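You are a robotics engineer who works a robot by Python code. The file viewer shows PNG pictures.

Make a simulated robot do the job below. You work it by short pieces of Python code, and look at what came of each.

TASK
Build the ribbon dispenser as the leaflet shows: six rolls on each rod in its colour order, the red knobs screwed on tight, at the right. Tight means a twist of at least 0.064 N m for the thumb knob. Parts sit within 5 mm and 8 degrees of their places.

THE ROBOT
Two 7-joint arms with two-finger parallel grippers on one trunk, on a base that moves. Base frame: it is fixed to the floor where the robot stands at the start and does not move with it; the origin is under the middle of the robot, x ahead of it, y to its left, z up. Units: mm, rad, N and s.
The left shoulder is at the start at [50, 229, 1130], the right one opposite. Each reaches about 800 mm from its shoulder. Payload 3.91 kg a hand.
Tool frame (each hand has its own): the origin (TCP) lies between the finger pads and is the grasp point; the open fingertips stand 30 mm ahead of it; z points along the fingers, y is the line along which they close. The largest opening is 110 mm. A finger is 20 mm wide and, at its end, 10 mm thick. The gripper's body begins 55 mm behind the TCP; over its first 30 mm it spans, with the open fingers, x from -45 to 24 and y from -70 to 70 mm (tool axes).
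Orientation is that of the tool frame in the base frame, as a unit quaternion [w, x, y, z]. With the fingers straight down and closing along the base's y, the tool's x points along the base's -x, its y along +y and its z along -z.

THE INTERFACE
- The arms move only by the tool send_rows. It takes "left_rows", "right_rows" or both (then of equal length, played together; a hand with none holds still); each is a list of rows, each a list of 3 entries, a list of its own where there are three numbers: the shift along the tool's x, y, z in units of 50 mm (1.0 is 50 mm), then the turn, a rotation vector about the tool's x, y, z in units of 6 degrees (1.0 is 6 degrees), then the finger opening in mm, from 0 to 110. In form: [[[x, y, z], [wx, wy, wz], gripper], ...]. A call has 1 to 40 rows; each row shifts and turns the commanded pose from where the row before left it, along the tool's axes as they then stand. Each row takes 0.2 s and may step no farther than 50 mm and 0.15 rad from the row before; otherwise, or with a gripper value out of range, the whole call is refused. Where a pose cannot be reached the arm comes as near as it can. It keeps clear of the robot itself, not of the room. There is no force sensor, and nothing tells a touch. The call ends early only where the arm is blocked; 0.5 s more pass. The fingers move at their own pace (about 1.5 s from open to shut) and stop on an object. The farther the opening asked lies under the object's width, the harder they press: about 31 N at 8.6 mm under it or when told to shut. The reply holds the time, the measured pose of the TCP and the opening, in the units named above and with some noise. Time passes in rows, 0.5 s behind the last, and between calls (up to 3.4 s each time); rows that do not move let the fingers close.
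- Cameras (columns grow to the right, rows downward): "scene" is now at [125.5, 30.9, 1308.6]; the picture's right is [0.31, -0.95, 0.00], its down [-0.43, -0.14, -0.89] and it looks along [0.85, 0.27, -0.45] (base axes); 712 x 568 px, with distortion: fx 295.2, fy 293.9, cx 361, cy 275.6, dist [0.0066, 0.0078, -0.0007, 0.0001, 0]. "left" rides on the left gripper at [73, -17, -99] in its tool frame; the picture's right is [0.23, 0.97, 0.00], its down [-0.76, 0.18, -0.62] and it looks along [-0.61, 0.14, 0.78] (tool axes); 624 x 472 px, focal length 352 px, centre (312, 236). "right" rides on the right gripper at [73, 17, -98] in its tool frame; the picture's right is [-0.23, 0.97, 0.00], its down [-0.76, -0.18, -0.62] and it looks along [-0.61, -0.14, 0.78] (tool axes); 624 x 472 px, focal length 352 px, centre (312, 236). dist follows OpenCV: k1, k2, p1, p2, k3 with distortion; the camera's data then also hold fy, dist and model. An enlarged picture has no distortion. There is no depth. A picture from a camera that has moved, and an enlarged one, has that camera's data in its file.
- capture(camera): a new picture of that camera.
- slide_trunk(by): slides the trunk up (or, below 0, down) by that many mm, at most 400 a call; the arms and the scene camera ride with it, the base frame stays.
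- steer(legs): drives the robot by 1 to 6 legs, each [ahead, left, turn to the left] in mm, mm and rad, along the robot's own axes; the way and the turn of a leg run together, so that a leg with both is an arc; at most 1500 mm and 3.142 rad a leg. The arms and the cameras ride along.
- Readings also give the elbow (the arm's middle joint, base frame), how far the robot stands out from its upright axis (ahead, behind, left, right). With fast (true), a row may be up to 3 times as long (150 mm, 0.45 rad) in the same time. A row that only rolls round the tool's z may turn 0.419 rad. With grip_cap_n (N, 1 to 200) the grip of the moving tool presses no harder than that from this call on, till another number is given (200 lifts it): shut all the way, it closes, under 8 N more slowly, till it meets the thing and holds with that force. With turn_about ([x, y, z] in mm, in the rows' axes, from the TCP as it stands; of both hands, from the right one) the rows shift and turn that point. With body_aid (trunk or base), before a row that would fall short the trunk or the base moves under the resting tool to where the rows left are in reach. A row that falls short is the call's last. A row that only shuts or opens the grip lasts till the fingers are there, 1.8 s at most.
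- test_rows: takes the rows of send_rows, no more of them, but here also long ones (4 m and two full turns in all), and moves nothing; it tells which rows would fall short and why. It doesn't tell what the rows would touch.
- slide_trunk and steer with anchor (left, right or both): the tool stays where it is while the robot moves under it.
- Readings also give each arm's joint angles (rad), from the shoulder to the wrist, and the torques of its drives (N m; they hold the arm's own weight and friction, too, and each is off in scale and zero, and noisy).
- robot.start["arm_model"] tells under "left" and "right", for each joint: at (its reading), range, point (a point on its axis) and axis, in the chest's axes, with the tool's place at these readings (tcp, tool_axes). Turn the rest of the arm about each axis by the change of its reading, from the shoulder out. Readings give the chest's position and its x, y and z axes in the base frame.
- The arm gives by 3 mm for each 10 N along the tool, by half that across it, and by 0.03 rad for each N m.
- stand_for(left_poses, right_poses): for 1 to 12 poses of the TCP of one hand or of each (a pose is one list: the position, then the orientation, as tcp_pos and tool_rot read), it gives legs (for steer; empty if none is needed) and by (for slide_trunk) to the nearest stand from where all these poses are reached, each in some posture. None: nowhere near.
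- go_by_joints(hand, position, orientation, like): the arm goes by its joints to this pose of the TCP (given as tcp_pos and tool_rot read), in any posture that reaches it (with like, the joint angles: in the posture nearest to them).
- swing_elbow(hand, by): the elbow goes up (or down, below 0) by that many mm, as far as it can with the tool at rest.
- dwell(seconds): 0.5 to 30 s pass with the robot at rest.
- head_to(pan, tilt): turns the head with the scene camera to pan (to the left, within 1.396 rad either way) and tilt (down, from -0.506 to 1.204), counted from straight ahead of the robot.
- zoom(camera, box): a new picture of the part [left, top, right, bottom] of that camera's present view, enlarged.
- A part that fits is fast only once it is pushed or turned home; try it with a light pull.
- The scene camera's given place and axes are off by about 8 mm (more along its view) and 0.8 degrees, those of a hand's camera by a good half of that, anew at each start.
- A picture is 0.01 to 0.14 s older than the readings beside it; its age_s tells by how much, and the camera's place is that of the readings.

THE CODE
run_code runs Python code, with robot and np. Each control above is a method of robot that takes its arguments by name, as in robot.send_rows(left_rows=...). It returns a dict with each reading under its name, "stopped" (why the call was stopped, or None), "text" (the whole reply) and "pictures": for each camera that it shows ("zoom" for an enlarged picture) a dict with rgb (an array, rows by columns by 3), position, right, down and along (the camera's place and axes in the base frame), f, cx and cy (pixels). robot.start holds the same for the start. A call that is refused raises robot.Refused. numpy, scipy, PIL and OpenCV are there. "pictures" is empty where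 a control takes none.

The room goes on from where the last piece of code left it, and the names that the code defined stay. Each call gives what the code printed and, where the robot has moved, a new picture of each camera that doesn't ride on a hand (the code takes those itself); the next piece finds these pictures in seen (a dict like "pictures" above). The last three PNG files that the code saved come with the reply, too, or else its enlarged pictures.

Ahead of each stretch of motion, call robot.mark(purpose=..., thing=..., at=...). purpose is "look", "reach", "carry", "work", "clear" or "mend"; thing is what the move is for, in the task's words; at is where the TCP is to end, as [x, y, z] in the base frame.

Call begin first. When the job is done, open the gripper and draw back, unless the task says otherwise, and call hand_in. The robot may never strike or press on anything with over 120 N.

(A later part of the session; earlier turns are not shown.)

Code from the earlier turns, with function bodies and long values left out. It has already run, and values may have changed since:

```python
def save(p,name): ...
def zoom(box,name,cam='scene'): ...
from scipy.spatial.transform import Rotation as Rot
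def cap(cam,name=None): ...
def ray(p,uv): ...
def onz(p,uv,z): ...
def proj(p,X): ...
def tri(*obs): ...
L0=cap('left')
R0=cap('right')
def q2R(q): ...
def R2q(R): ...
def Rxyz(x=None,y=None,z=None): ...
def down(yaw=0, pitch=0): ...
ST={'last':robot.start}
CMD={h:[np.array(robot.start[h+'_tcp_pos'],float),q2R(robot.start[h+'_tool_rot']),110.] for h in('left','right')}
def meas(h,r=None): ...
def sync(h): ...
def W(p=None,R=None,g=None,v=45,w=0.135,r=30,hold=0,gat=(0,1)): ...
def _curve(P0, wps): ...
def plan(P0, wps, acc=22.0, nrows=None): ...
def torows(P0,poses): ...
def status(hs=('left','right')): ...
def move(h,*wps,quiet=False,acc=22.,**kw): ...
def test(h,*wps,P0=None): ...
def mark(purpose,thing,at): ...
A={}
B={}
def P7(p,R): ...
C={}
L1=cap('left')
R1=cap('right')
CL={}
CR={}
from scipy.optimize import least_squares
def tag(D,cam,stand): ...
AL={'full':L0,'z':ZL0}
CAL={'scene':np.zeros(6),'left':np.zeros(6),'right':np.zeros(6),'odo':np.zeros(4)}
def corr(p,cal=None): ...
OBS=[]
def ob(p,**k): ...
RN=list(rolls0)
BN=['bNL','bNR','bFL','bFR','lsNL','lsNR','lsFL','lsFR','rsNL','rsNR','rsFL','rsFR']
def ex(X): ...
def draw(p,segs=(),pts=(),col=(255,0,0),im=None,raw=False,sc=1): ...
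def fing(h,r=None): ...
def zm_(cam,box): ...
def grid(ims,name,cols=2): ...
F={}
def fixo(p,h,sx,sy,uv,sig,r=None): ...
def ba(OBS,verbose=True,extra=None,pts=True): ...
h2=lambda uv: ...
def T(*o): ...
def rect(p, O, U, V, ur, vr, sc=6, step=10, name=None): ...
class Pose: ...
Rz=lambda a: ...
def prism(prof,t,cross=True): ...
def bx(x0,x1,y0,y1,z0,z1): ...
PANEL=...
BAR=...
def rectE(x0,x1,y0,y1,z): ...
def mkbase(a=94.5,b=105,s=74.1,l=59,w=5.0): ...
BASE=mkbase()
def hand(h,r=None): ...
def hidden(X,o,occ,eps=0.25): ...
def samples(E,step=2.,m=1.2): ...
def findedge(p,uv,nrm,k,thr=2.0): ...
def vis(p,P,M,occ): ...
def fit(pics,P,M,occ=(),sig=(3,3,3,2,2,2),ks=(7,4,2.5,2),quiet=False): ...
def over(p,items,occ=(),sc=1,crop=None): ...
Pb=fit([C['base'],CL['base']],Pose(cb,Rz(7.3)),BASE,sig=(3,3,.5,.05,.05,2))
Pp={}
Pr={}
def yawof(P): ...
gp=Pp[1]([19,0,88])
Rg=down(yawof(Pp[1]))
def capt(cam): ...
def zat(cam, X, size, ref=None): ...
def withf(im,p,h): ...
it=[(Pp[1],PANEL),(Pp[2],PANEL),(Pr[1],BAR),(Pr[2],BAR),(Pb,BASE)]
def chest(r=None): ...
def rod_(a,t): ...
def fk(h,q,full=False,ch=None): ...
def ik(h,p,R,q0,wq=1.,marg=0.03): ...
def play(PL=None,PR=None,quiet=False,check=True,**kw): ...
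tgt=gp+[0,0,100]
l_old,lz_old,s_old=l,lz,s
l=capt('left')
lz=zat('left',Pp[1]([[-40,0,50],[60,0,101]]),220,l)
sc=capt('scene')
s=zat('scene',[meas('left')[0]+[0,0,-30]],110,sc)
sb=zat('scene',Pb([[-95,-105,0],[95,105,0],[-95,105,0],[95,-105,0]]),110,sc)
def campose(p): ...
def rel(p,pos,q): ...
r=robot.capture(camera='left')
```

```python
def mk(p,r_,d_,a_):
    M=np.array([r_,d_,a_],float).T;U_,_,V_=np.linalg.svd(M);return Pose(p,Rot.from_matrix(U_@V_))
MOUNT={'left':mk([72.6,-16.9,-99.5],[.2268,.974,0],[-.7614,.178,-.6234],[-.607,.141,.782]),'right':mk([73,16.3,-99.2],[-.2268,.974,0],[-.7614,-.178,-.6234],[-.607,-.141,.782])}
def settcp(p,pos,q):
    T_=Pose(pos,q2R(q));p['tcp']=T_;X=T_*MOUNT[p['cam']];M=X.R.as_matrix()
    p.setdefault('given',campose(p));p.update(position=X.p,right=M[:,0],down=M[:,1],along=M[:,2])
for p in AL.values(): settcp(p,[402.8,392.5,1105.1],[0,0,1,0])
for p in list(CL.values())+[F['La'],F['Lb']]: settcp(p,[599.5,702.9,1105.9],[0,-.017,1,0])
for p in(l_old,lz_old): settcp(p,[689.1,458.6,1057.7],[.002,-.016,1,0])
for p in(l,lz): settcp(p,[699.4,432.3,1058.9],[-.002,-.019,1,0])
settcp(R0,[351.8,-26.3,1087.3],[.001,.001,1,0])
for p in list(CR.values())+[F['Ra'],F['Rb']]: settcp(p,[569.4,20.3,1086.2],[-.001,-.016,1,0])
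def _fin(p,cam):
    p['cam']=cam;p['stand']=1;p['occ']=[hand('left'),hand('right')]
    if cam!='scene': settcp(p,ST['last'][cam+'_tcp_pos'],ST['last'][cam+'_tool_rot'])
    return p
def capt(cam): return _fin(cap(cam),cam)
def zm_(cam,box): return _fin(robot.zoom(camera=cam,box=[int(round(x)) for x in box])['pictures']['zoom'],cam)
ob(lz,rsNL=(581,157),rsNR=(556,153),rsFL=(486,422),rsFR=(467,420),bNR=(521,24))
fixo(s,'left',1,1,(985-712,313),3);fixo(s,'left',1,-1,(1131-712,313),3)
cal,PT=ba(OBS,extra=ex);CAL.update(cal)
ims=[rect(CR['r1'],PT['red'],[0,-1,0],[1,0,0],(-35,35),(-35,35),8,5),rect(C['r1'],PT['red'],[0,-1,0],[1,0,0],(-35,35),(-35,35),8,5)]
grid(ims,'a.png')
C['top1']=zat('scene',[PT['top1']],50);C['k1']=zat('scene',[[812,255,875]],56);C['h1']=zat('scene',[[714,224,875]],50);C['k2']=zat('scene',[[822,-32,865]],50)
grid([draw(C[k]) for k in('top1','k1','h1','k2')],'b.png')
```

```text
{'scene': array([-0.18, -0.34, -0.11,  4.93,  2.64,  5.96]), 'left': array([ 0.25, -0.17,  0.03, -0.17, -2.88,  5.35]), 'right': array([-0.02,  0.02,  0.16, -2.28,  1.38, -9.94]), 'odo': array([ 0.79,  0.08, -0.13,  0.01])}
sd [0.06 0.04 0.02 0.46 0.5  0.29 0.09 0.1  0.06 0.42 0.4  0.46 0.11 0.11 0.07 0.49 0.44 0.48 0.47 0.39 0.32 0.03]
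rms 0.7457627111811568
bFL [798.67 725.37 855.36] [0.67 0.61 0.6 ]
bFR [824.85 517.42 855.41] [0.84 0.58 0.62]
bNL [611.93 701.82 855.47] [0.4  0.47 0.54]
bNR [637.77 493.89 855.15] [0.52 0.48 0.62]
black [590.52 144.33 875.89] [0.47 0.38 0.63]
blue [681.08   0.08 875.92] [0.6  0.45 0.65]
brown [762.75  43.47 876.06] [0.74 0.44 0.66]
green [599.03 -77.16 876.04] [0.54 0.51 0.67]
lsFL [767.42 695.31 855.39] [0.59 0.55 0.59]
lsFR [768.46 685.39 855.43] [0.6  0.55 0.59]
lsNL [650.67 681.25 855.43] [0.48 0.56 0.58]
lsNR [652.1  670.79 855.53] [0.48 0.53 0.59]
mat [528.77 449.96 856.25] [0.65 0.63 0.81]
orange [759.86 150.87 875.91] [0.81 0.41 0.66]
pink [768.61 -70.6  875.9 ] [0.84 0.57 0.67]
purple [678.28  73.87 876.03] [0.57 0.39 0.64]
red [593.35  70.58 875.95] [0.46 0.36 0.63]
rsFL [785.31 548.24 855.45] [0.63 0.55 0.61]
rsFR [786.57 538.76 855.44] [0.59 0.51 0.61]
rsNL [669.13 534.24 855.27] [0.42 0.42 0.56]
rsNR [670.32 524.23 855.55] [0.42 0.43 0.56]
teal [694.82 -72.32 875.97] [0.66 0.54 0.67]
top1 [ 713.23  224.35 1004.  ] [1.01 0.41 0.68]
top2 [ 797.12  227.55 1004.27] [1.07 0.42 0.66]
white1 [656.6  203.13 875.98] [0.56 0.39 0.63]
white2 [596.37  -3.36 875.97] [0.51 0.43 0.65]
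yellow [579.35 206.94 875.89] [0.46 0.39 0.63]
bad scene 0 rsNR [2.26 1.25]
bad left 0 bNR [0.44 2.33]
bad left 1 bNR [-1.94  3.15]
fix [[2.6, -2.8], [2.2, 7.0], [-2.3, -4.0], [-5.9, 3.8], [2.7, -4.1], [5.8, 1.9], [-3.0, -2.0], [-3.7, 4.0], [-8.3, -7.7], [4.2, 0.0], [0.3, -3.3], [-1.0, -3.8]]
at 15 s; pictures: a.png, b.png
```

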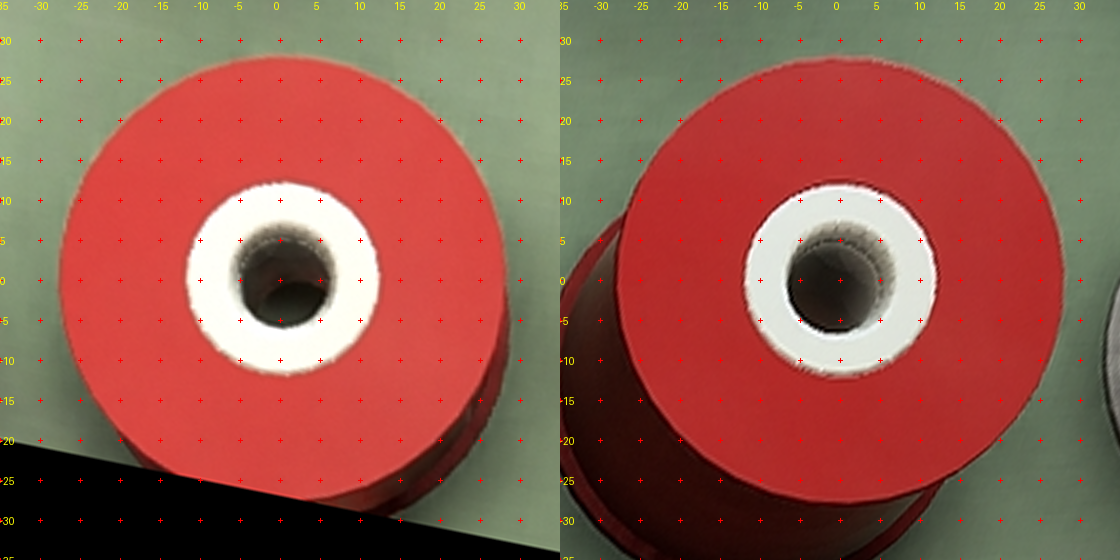

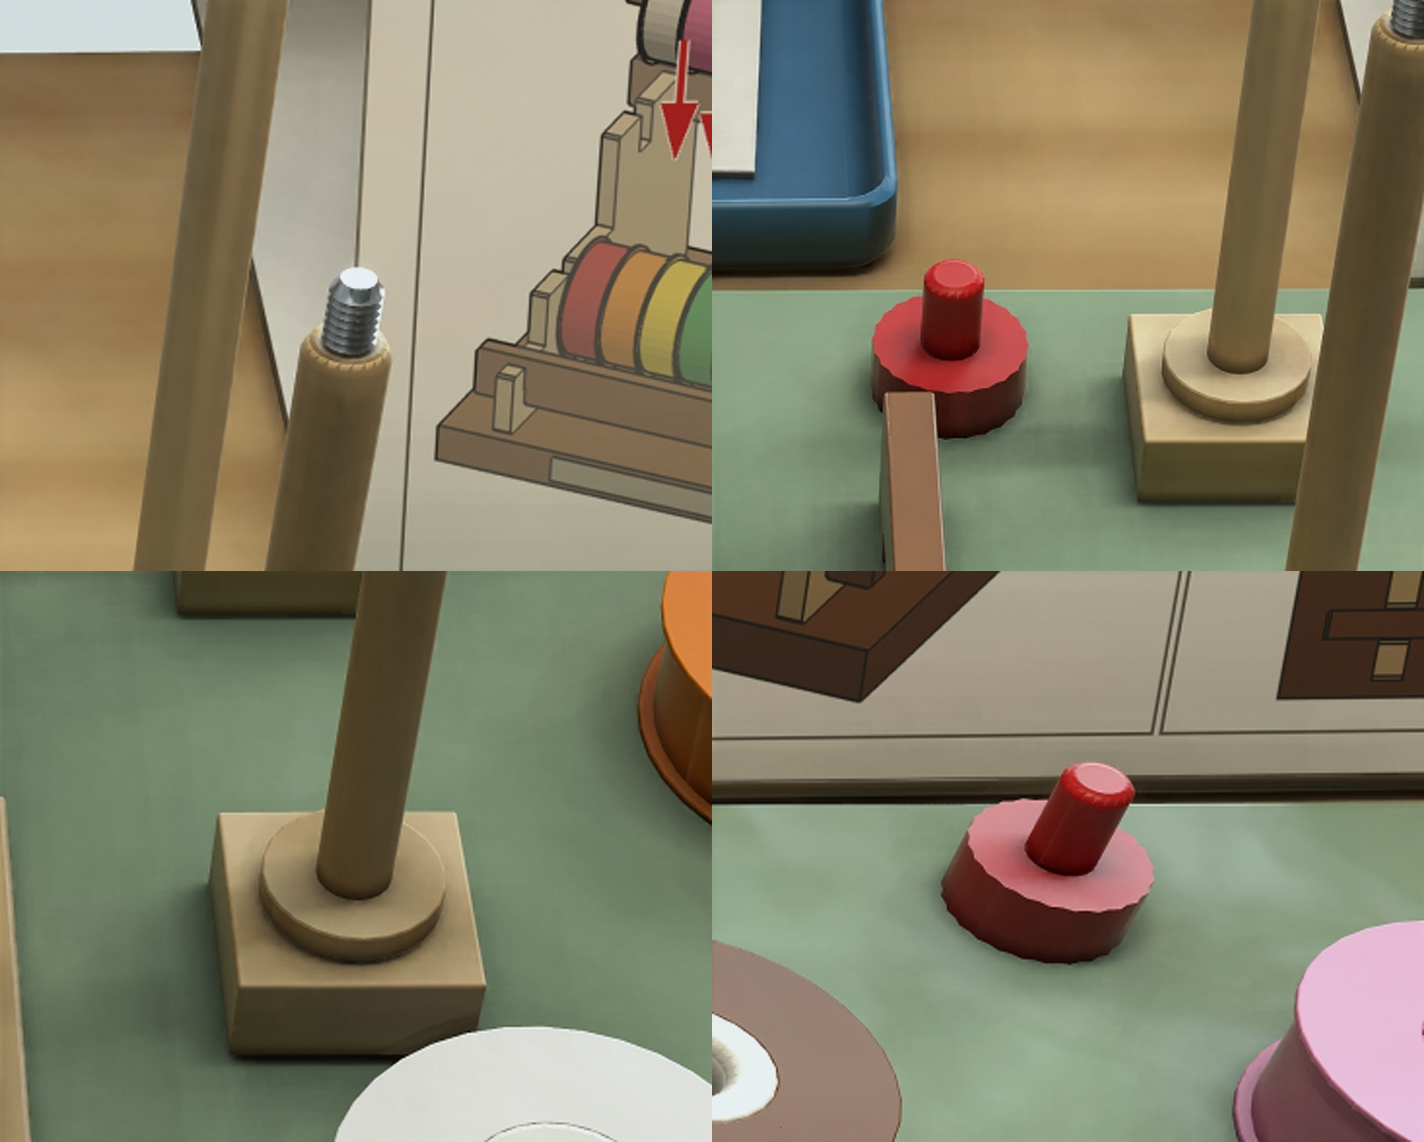

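```python
def circ(r,z,n=48):
    a=np.linspace(0,2*np.pi,n,endpoint=False);return np.c_[r*np.cos(a),r*np.sin(a),np.full(n,z)],np.c_[-np.sin(a),np.cos(a),0*a]
def cat(*l): return np.vstack([x[0] for x in l]),np.vstack([x[1] for x in l])
RR=27.8
ROLL=dict(S=lambda P,q:cat(circ(RR,0,60),circ(12,0,30)),B=[])   # origin: middle of the top face
def fingM(g):
    E=[]
    for s_ in(-1,1):
        y=s_*g/2;E+=[([10,y,-10],[10,y,29]),([-10,y,0],[-10,y,29]),([-9,y,30],[9,y,30]),([10,y+s_*.0,30],[10,y+s_*4,30])]
    return dict(E=np.array(E,float),B=[bx(-10,10,*sorted([s_*g/2,s_*(g/2+10)]),-55,30) for s_ in(-1,1)])
def joint(views,objs,free,iters=(5,3,2),camsig=None,verbose=True):
    # views: (pic, group, [object names]); objs: name -> [Pose, model]; free: name -> sigma(6)
    groups=sorted({g for _,g,_ in views if g is not None});names=list(free)
    cams=['scene','left','right']
    def un(x):
        cal={c:x[6*i:6*i+6] for i,c in enumerate(cams)};cal['odo']=np.zeros(4);o=18
        G={g:x[o+6*i:o+6*i+6] for i,g in enumerate(groups)};o+=6*len(groups)
        O={n:v[0] for n,v in objs.items()}
        for i,n in enumerate(names): O[n]=objs[n][0].add(x[o+6*i:o+6*i+6])
        return cal,G,O
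    def cq(p,g,cal,G):
        q=dict(p);q['stand']=1;c=dict(cal)
        if g is not None: c[p['cam']]=cal[p['cam']]+G[g]
        return corr(q,c)
    gs=lambda g:[.2,.2,.2,1.5,1.5,1.5] if g in('A','B') else [.06,.06,.06,.3,.3,.3]
    sig=np.concatenate([[.5,.5,.5,4,4,7],[.3,.3,.3,2.5,2.5,4],[.3,.3,.3,2.5,2.5,5]]+[gs(g) for g in groups]+[free[n] for n in names]).astype(float)
    x=np.zeros(len(sig));x[:18]=np.concatenate([CAL[c] for c in cams])
    for k in iters:
        cal,G,O=un(x);Dt=[]
        for p,g,ns in views:
            q=cq(p,g,cal,G);q2=dict(q);q2['cam']='none';CAL['none']=np.zeros(6)
            for n in ns:
                if n.startswith('F'): q2['occ']=[]
                else: q2['occ']=p.get('occ',[])
                _,X,uv,nr=vis(q2,O[n],objs[n][1],[(O[m],objs[m][1]) for m in ns if m!=n and not m.startswith('F') and objs[m][1]['B']])
                if len(X)<4: continue
                m,ok,gr=findedge(p,uv,nr,k*(1.6 if n.startswith('F') else 1))
                if ok.sum()>3: Dt.append((p,g,n,X[ok],m[ok],nr[ok],np.clip(gr[ok]/8,.3,1)*min(1,np.sqrt(25/ok.sum()))*(.35 if n.startswith('F') else 1)/.4))
        def res(x,parts=False):
            cal,G,O=un(x);Q={};o=[]
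            for p,g,n,X,m,nr,w in Dt:
                if id(p) not in Q: Q[id(p)]=cq(p,g,cal,G)
                e=((proj(Q[id(p)],O[n](X))-m)*nr).sum(1)
                if parts: o.append(e);continue
                c=max(.8,k/3);o.append(w*np.sign(e)*c*np.sqrt(np.log1p((e/c)**2)))
            return o if parts else np.concatenate(o+[x/sig])
        so=least_squares(res,x,x_scale=np.minimum(sig,1),max_nfev=8);x=so.x
    cal,G,O=un(x)
    if verbose:
        sd=np.sqrt(np.diag(np.linalg.inv(so.jac.T@so.jac)));print(cal,'sd',sd[:18]);print(G)
        print([(d[0]['cam'][0],d[1],d[2],round(float(np.median(np.abs(e))),2)) for d,e in zip(Dt,res(x,True)) if np.median(np.abs(e))>.5])
        for n in names: print(n,O[n])
    return cal,G,O
OB={'base':[Pose(np.mean([PT[n] for n in BN[:4]],0),Rz(7.2)),BASE]}
sh=np.array([-1.3,-.3,1.0])
for k in(1,2): OB['p%d'%k]=[Pose(Pp[k].p+sh,Rz(2.2)),PANEL];OB['b%d'%k]=[Pose(Pr[k].p+sh,Rz(2.2)),BAR]
for n in RN: OB[n]=[Pose([*PT[n][:2],875.95],Rz(0)),ROLL]
OB['FL1']=[L1['tcp'],fingM(109.5)];OB['FR1']=[R1['tcp'],fingM(110)];OB['FL2']=[l['tcp'],fingM(31.9)];OB['FL3']=[l_old['tcp'],fingM(31.9)]
R1['occ']=CR['r2']['occ']=CR['r3']['occ']=[hand('right')];C['r2']['occ']=[hand('right')]
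pb=['p1','p2','b1','b2']
VW=[(C['base'],None,['base']),(C['sides'],None,pb),(C['r1'],None,RN),(C['r2'],None,RN),(s,None,['FL2','p1','p2']),
(A['sides'],'A',pb),(A['r1'],'A',RN),(A['r2'],'A',RN),(B['sides'],'B',pb),(B['r2'],'B',RN),(B['r1'],'B',RN),
(CL['base'],'L1',['base']),(l,'L2',['base']+pb),(lz,'L2',['base','p1','p2']),(l_old,'L3',['base']+pb),(lz_old,'L3',['base','p1','p2']),
(F['La'],None,['FL1']),(F['Lb'],None,['FL1']),(lz,None,['FL2']),(F['Ra'],None,['FR1']),(F['Rb'],None,['FR1']),(CR['r1'],'R1',RN),(CR['r2'],'R1',RN),(CR['r3'],'R1',RN)]
VW[18]=(dict(lz),None,['FL2'])
FREE={'base':[3,3,3,.02,.02,1],**{n:[3,3,3,.3,.1,1] for n in pb},**{n:[3,3,1,.01,.01,.01] for n in RN}}
import time;t0=time.time();cal,G,O=joint(VW,OB,FREE);print(time.time()-t0)
```

```text
{'scene': array([-0.17, -0.33, -0.12,  5.57,  2.42,  7.24]), 'left': array([-0.06, -0.13, -0.03, -0.21, -3.95,  5.7 ]), 'right': array([-0.09, -0.13,  0.15, -1.47,  0.83, -8.94]), 'odo': array([0., 0., 0., 0.])} sd [0.02 0.03 0.03 0.26 0.25 0.18 0.05 0.04 0.03 0.1  0.13 0.06 0.06 0.06 0.03 0.16 0.16 0.06]
{'A': array([ 0.04,  0.03, -0.01, -0.13,  0.98,  1.18]), 'B': array([ 0.05,  0.04, -0.03, -1.  , -0.29,  0.91]), 'L1': array([ 0.03, -0.03,  0.05,  0.23,  0.02, -0.36]), 'L2': array([-0.04, -0.04, -0.04, -0.2 ,  0.14, -0.12]), 'L3': array([ 0.02,  0.09, -0.03,  0.53, -0.31,  0.67]), 'R1': array([-0.04,  0.01,  0.02,  0.13,  0.24, -0.59])}
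[('s', None, 'FL2', 1.89), ('l', 'L3', 'p1', 0.59), ('l', 'L3', 'p1', 0.67), ('l', None, 'FL2', 1.07)]
base P[720.19 609.59 854.14] rpy[ 0.01 -0.01  7.05]
p1 P[680.92 430.39 871.41] rpy[0.03 0.02 2.2 ]
p2 P[682.94 378.49 871.47] rpy[0.05 0.03 2.19]
b1 P[684.96 320.51 855.69] rpy[0.27 0.12 2.24]
b2 P[686.72 276.67 855.72] rpy[0.28 0.13 2.23]
orange P[760.97 150.5  875.56] rpy[ 0. -0. -0.]
white1 P[657.09 202.8  875.73] rpy[ 0. -0. -0.]
yellow P[580.07 206.45 875.69] rpy[ 0. -0. -0.]
black P[591.24 144.05 875.85] rpy[-0.  0.  0.]
red P[594.02  70.31 875.91] rpy[0. 0. 0.]
purple P[678.89  73.51 875.78] rpy[-0. -0.  0.]
brown P[763.65  43.16 875.78] rpy[0. 0. 0.]
blue P[681.59  -0.18 875.91] rpy[0. 0. 0.]
teal P[695.4  -72.49 875.91] rpy[-0. -0.  0.]
pink P[769.2  -70.79 875.79] rpy[-0. -0. -0.]
white2 P[596.86  -3.44 875.92] rpy[-0. -0. -0.]
green P[599.48 -77.12 876.15] rpy[-0.  0.  0.]
67.77329063415527
at 15 s; pictures: none, as the robot has not moved
```

```python
CAL.update(cal);Pb=O['base'];Pp={k:O['p%d'%k] for k in(1,2)};Pr={k:O['b%d'%k] for k in(1,2)};ROLLP={n:O[n].p for n in RN}
gp=Pp[1]([19,0,88]);Rg=down(yawof(Pp[1]))
mark('reach','side panel',gp)
move('left',W(gp,Rg,30,v=35,hold=1),W(g=0,hold=1))
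def tcp(h): p,R,g=meas(h);return Pose(p,R)
l=capt('left');sc=capt('scene');s=zat('scene',Pp[1]([[-90,0,-16],[90,0,130]]),110,sc)
Q=fit([l,s],Pp[1],PANEL,occ=[(Pp[2],PANEL),(Pp[1],dict(B=[bx(-60,60,-12,12,-17,-6)]))],ks=(4,3,2))
print(tcp('left').inv()*Q)
grid([over(l,[(Q,PANEL)]),over(s,[(Q,PANEL)])],'a.png')
```

```text
left t 16.9 pos [700.4 431.2 960.3] err [0.46 0.12 0.9 ] roterr [ 0.12 -0.23 -0.02] open 8.7 | q [1.649, 0.524, -1.62, 1.578, 1.634, -1.56, 1.058] elb [523.4, 675.2, 1153.5] tq [13.76, -0.55, 5.82, -0.31, 0.16, 0.07, -0.1]
fit dx [ 0.29  0.36 -0.51  0.07 -0.11 -0.03] n [74, 229] med 0.21 P[681.2  430.77 870.91] rpy[ 0.1  -0.09  2.17]
P[19.56  0.12 89.32] rpy[ 179.99   -0.15 -179.99]
at 17 s; pictures: scene, a.png
```

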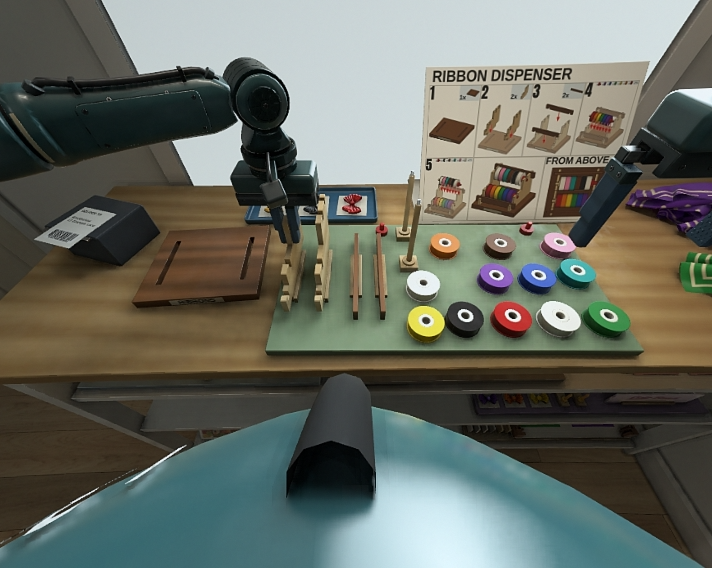

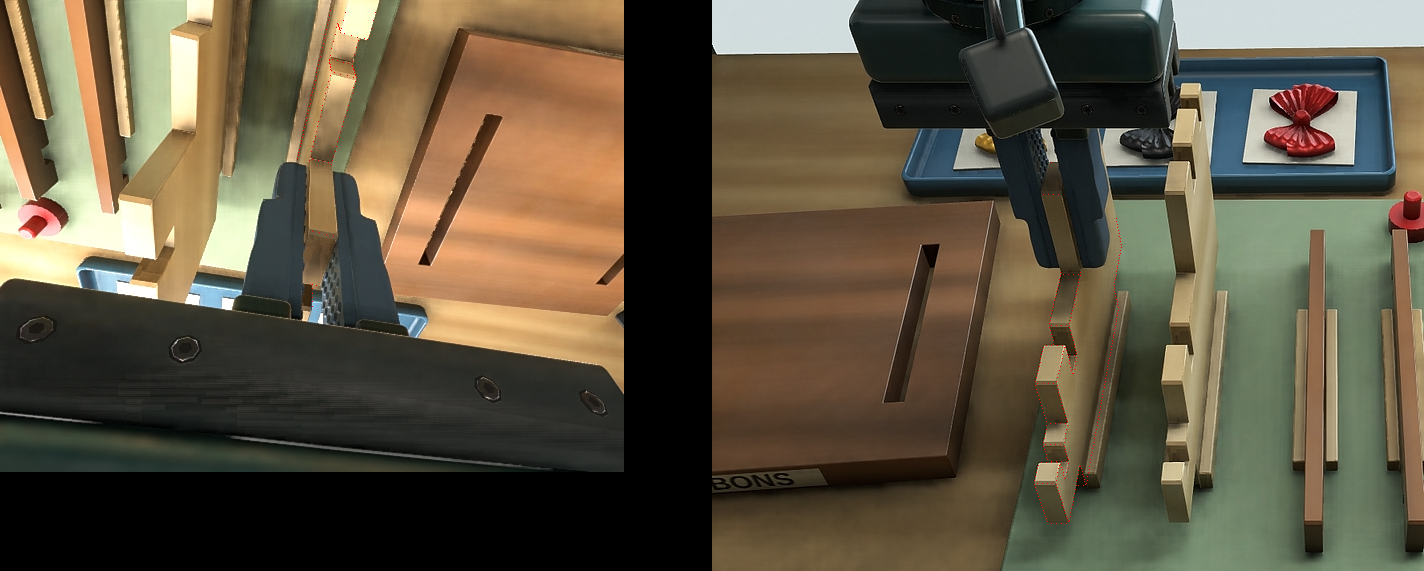

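```python
H=Pose([19.4,0.05,89.0],Rot.from_euler('xyz',[180,-.15,180],degrees=True))
def tool_for(P,H): return P*H.inv()
SL=Pb*Pose([0,74.1,0],Rz(0));SR_=Pb*Pose([0,-74.1,0],Rz(0))
T1=tool_for(Pose(SL([0,0,21]),SL.R),H);print(T1)
p0=CMD['left'][0]
mark('carry','side panel',T1.p)
move('left',W(p0+[0,0,45],v=25,r=22),W(T1.p+[0,0,28],T1.R,r=25),W(T1.p,T1.R,v=15,hold=2))
def look_panel(slot,H,others=()):
    global l,s,sb,lz
    l=capt('left');sc=capt('scene');P=tcp('left')*H
    s=zat('scene',P([[-90,0,-25],[90,0,-25],[90,0,100],[-90,0,30]]),100,sc)
    sb=zat('scene',slot([[-70,0,0],[70,0,0]]),70,sc)
    lz=zat('left',slot([[-65,0,0],[65,0,0]]),150,l)
    Q=fit([l,lz,s,sb],P,PANEL,occ=[(Pb,BASE),*others],ks=(4,3,2),sig=(1,1,1,.5,.5,.5))
    Bl=fit([l,lz],Pb,BASE,occ=[(Q,PANEL),*others],sig=(3,3,.01,.01,.01,2),ks=(4,3,2))
    Bs=fit([s,sb],Pb,BASE,occ=[(Q,PANEL),*others],sig=(3,3,.01,.01,.01,2),ks=(4,3,2))
    print('kin in slot',slot.inv()*P,'\nfit in slot',slot.inv()*Q)
    grid([over(x,[(Q,PANEL),(Pb,BASE),*others]) for x in(l,s,lz,sb)],'a.png');return Q
Q=look_panel(SL,H)
```

```text
P[730.11 685.42 964.2 ] rpy[ 179.99    0.16 -172.95]
left t 19.5 pos [729.8 685.3 964.1] err [-0.31 -0.12 -0.1 ] roterr [ 0.21 -0.06 -0.17] open 8.8 | q [1.653, 0.941, -1.618, 1.34, 1.609, -1.6, 0.489] elb [444.0, 775.4, 1144.3] tq [12.78, -1.41, 5.82, 0.13, 0.1, 0.11, -0.07]
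fit dx [-0.16  0.11 -0.09 -0.07  0.06  0.11] n [105, 112, 326, 168] med 0.2 P[710.7  683.5  874.93] rpy[ 0.15 -0.03  6.99]
fit dx [-0.67 -0.71  0.   -0.   -0.   -0.34] n [204, 83] med 0.28 P[719.61 608.81 854.14] rpy[ 0.01 -0.01  6.72]
fit dx [-0.08 -0.02  0.    0.   -0.   -0.05] n [226, 58] med 0.1 P[720.11 609.57 854.14] rpy[ 0.01 -0.01  7.01]
kin in slot P[-0.18  0.3  20.87] rpy[ 0.21 -0.09 -0.17] 
fit in slot P[-0.34  0.41 20.78] rpy[ 0.14 -0.03 -0.06]
at 20 s; pictures: scene, a.png
```

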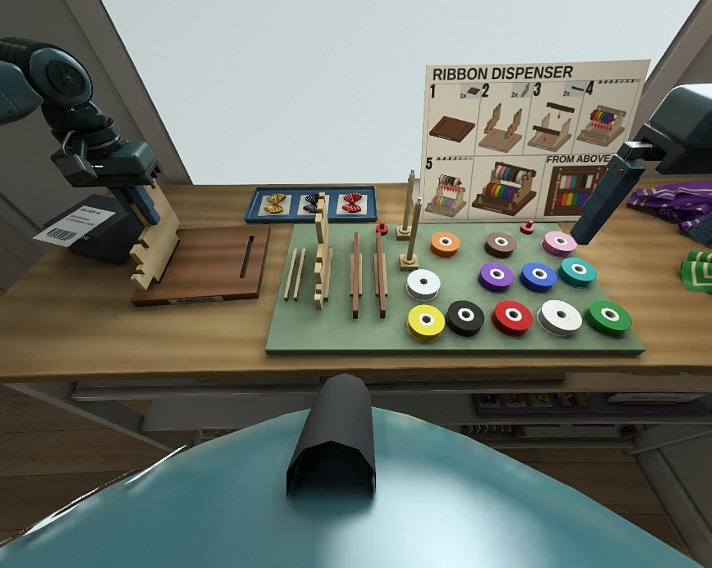

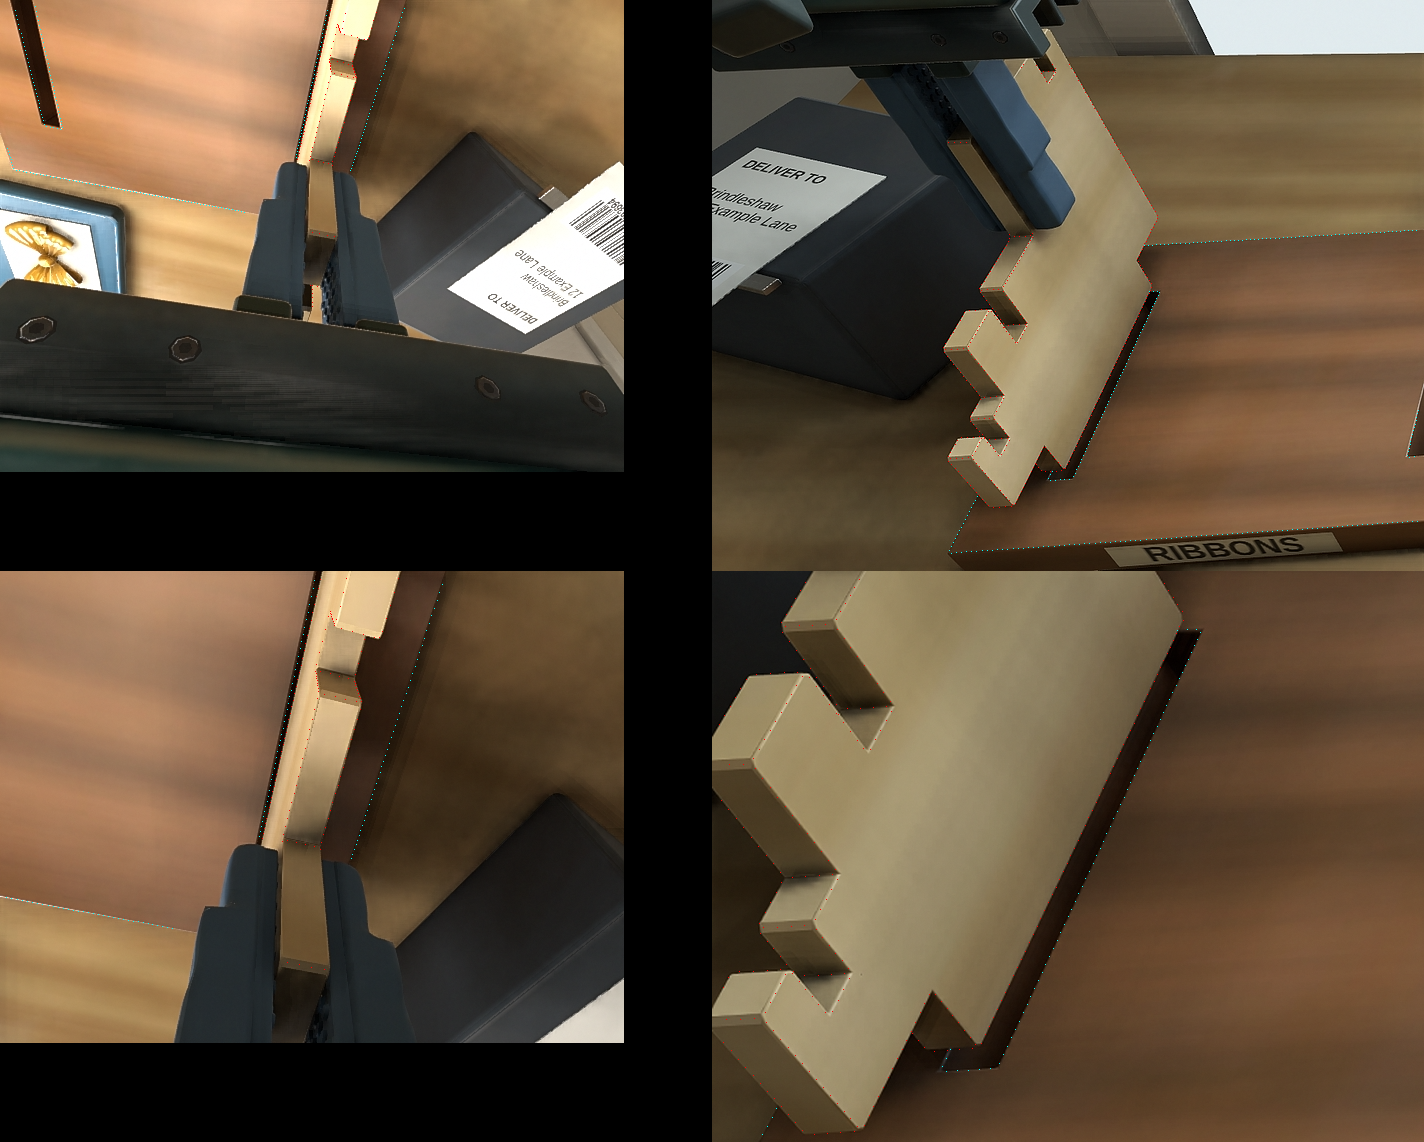

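```python
p=CMD['left'][0]+SL.R.apply([0.1,-0.65,0])
mark('carry','side panel',p+[0,0,-21])
move('left',W(p+[0,0,-2],v=6,r=1),W(p+[0,0,-11],v=6,hold=1))
Q=look_panel(SL,H)
```

```text
left t 20.3 pos [731.2 684.7 951.9] err [ 0.91 -0.08 -1.3 ] roterr [ 0.21  0.05 -0.17] open 8.8 | q [1.634, 0.939, -1.62, 1.342, 1.602, -1.581, 0.49] elb [444.9, 775.7, 1135.9] tq [13.23, -0.46, 5.91, -0.44, 0.07, 0.11, -0.15]
fit dx [-1.24  0.08  1.53  0.18 -0.06  0.08] n [144, 142, 286, 143] med 0.22 P[710.85 682.72 864.39] rpy[ 0.4  -0.04  6.96]
fit dx [-0.67 -0.11 -0.    0.    0.    0.03] n [169, 85] med 0.3 P[719.53 609.4  854.14] rpy[ 0.01 -0.01  7.09]
fit dx [-0.03  0.11  0.    0.   -0.   -0.01] n [219, 59] med 0.19 P[720.15 609.69 854.14] rpy[ 0.01 -0.01  7.04]
kin in slot P[ 0.95 -0.46  8.71] rpy[ 0.21  0.03 -0.17] 
fit in slot P[-0.29 -0.38 10.23] rpy[ 0.39 -0.03 -0.09]
at 20 s; pictures: scene, a.png
```

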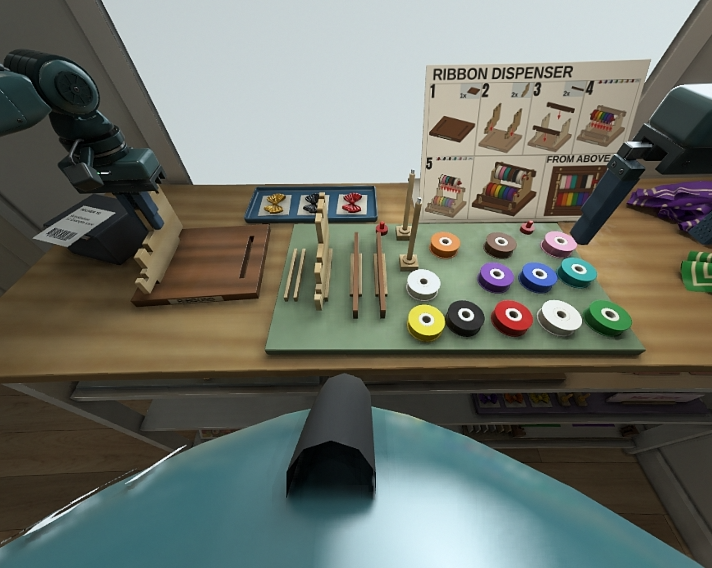

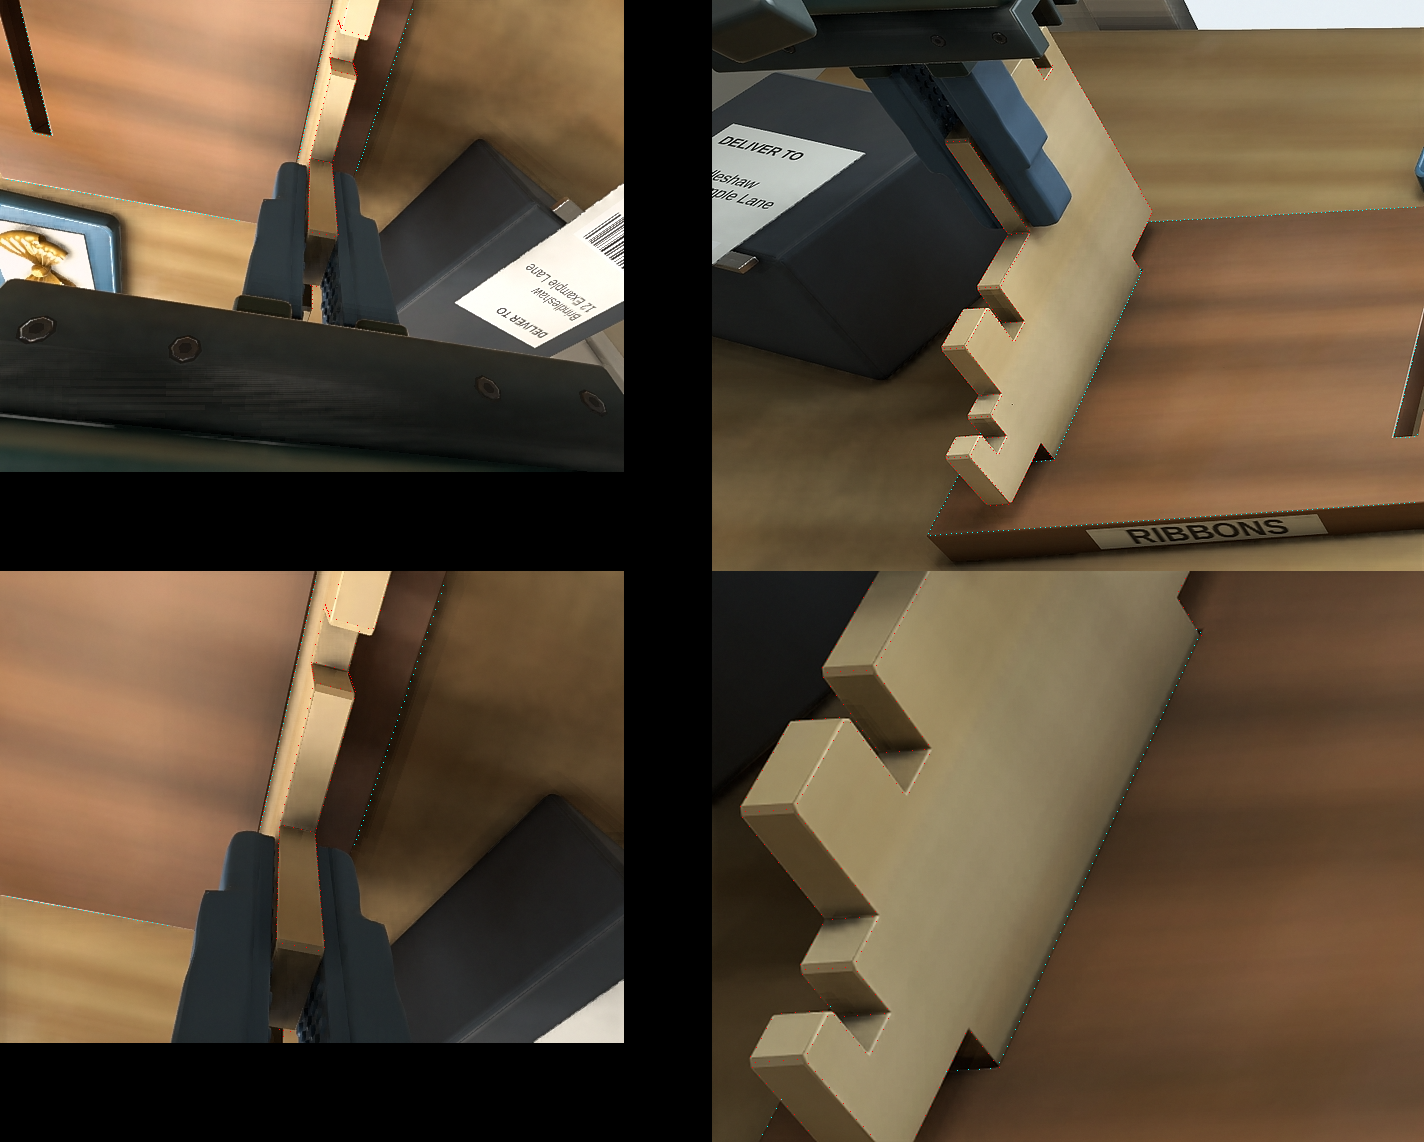

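```python
def force(h,tq0,r=None):
    r=r or ST['last'];q=np.array(r[h+'_joint angles']);p,Rm,P,Ax=fk(h,q,True)
    J=np.array([np.concatenate([np.cross(Ax[i],p-P[i])/1000,Ax[i]]) for i in range(7)])
    d=np.array(r[h+'_joint torques'])-tq0;w=1/np.array([.3,.35,.15,.3,.04,.04,.04])
    return np.linalg.lstsq(np.vstack([J*w[:,None],np.diag([.02,.02,.02,1,1,1])]),np.concatenate([d*w,np.zeros(6)]),rcond=None)[0]
tq=lambda h:np.array(ST['last'][h+'_joint torques'])
t0=tq('left');p=CMD['left'][0].copy()
mark('work','side panel',p+[0,0,-10])
move('left',W(p+[0,0,-15],v=6,hold=2));print('F',force('left',t0))
Q=look_panel(SL,H)
```

```text
left t 21.3 pos [731.  684.2 944.5] err [ 0.71 -0.58  6.3 ] roterr [ 0.21 -0.06 -0.06] open 8.8 | q [1.607, 0.939, -1.628, 1.342, 1.593, -1.548, 0.492] elb [446.4, 774.0, 1139.9] tq [9.21, -1.93, 3.63, -0.03, 0.18, 0.46, -0.02]
F [ 2.72 -2.53 -8.79  0.26  0.22  0.13]
fit dx [-0.95  0.24 -0.01  0.18 -0.01  0.  ] n [112, 116, 272, 129] med 0.31 P[711.1  682.38 855.41] rpy[ 0.39 -0.11  7.  ]
fit dx [ 0.26 -0.41  0.   -0.   -0.   -0.25] n [166, 100] med 0.36 P[720.5  609.21 854.14] rpy[ 0.01 -0.01  6.8 ]
fit dx [-0.24 -0.07  0.    0.   -0.   -0.05] n [239, 60] med 0.14 P[719.96 609.5  854.14] rpy[ 0.01 -0.01  7.  ]
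kin in slot P[ 0.87 -0.98  1.27] rpy[ 0.2  -0.09 -0.06] 
fit in slot P[-0.08 -0.74  1.26] rpy[ 0.38 -0.1  -0.06]
at 21 s; pictures: scene, a.png
```

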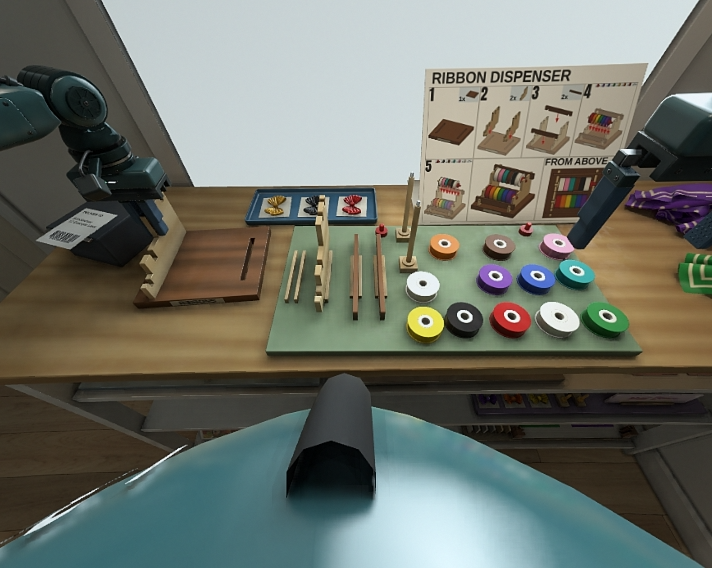

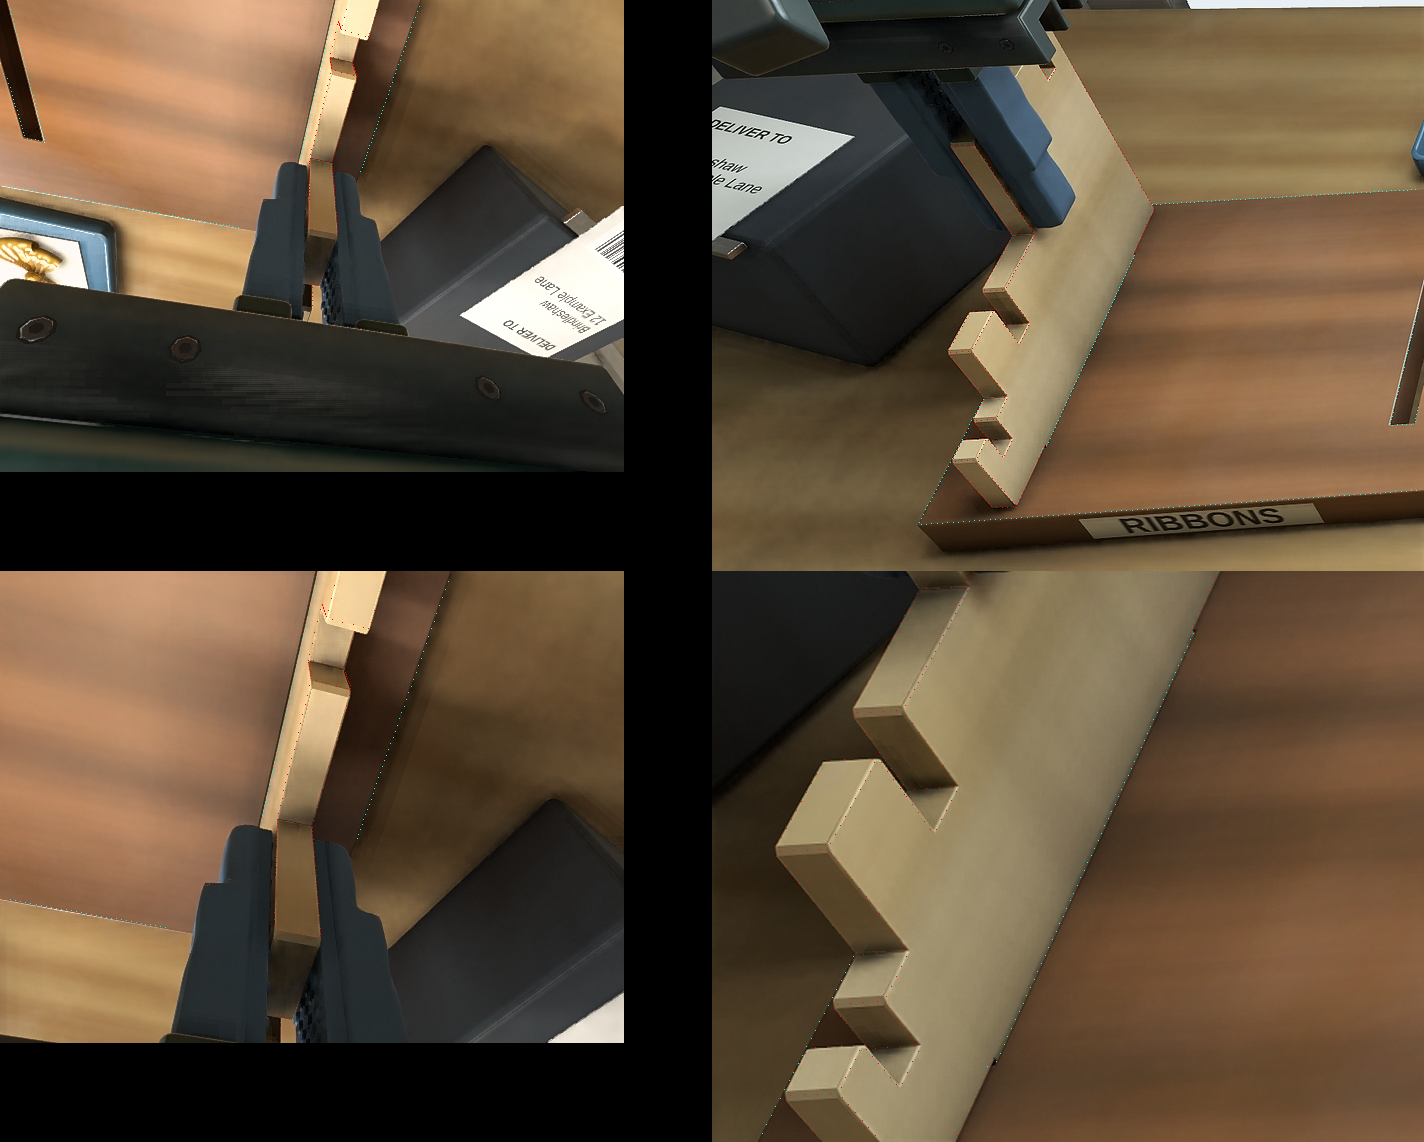

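```python
sc=capt('scene')
z1=zat('scene',SL([[-75,0,5]]),36,sc);z2=zat('scene',SL([[75,0,5]]),36,sc)
grid([draw(z1),draw(z2),over(z1,[(Q,PANEL),(Pb,BASE)]),over(z2,[(Q,PANEL),(Pb,BASE)])],'a.png');print(sc['position'],ST['last']['chest position'],ST['last']['chest axes'])
```

```text
[ 324.1  301.5 1275.8] [210.1, 298.0, 1133.9] [[0.9995, 0.0324, 0.0008], [-0.0324, 0.9995, 0.0005], [-0.0008, -0.0005, 1.0]]
at 21 s; pictures: a.png
```

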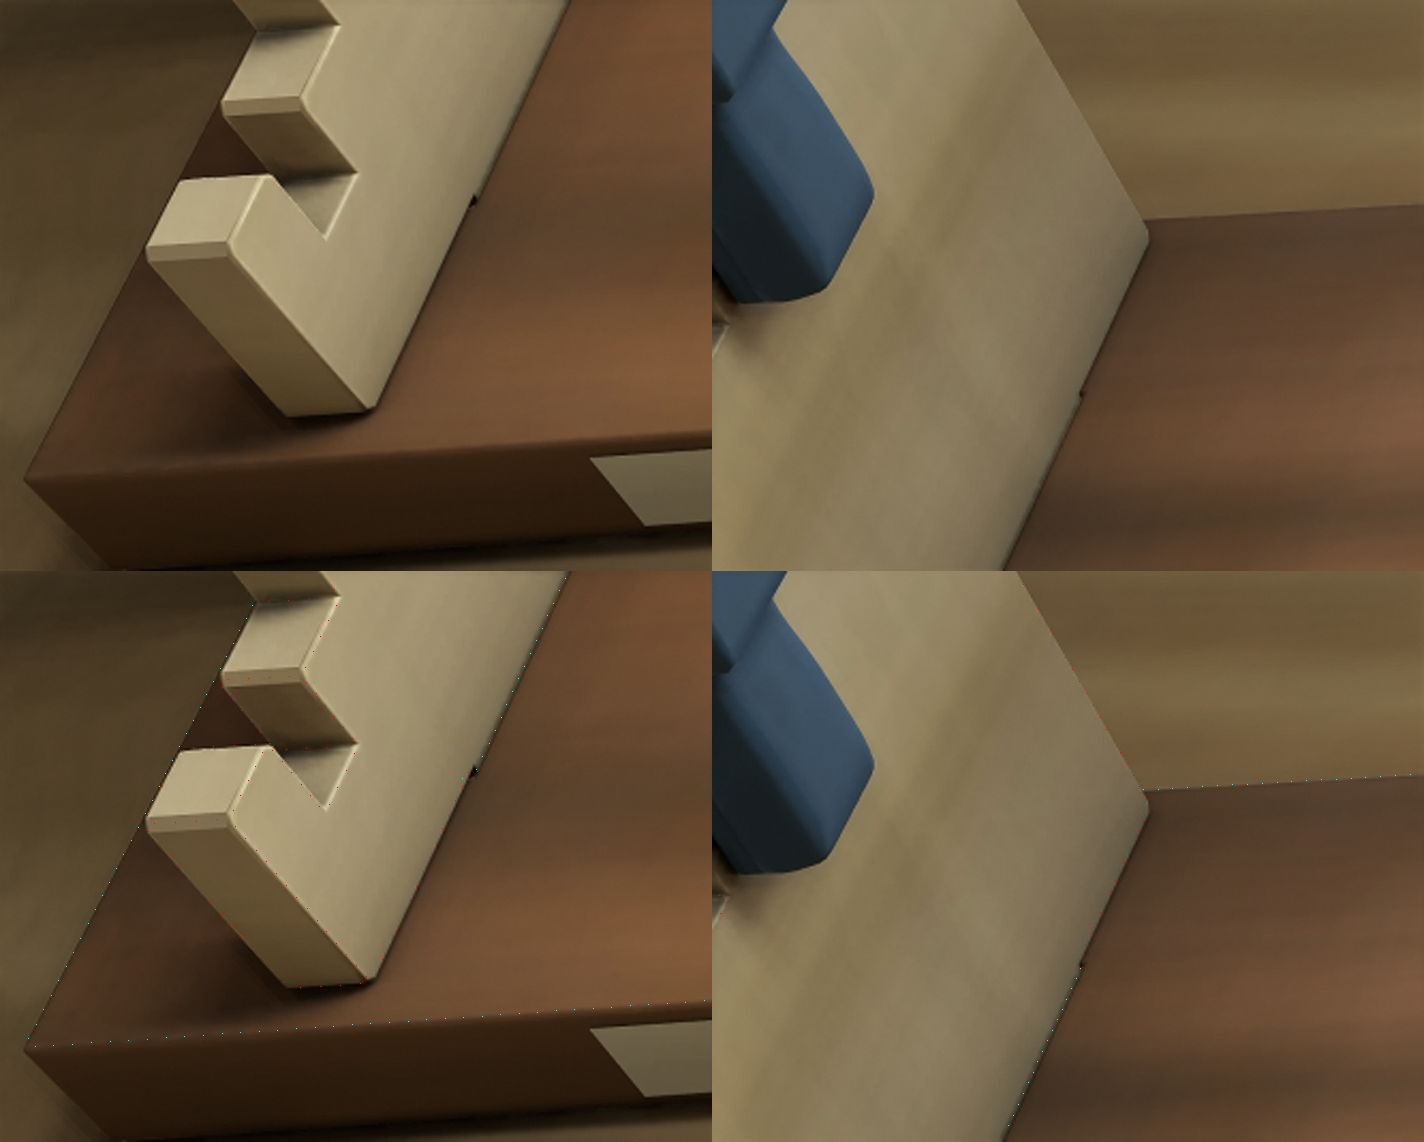

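```python
p=CMD['left'][0].copy()
move('left',W(p+[0,0,-6],v=6,hold=2));print('F',force('left',t0))
Q=look_panel(SL,H)
sc=capt('scene');z3=zat('scene',SL([[-75,0,5]]),36,sc);z4=zat('scene',SL([[75,0,5]]),36,sc)
grid([draw(z1),draw(z2),draw(z3),draw(z4)],'a.png');print(sc['position'],ST['last']['chest position'])
```

```text
left t 22.0 pos [731.  684.2 944.5] err [ 0.71 -0.58 12.3 ] roterr [ 0.21 -0.06 -0.06] open 8.8 | q [1.604, 0.937, -1.625, 1.335, 1.593, -1.548, 0.489] elb [443.8, 771.4, 1137.8] tq [4.25, -1.48, 1.12, 0.41, 0.01, 0.9, -0.04]
F [  0.21  -2.63 -18.92   0.28  -0.73   0.11]
fit dx [-0.9   0.22  0.06  0.17 -0.02  0.01] n [116, 111, 286, 127] med 0.3 P[711.15 682.38 855.47] rpy[ 0.38 -0.11  7.01]
fit dx [ 0.17 -0.38  0.   -0.   -0.   -0.26] n [176, 100] med 0.38 P[720.4  609.24 854.14] rpy[ 0.01 -0.01  6.79]
fit dx [-0.08 -0.03  0.    0.   -0.   -0.05] n [250, 65] med 0.16 P[720.12 609.55 854.14] rpy[ 0.01 -0.01  7.  ]
kin in slot P[ 0.87 -0.98  1.27] rpy[ 0.2  -0.09 -0.06] 
fit in slot P[-0.03 -0.76  1.32] rpy[ 0.37 -0.1  -0.04]
[ 323.   300.8 1276. ] [210.3, 297.7, 1133.3]
at 22 s; pictures: scene, a.png
```

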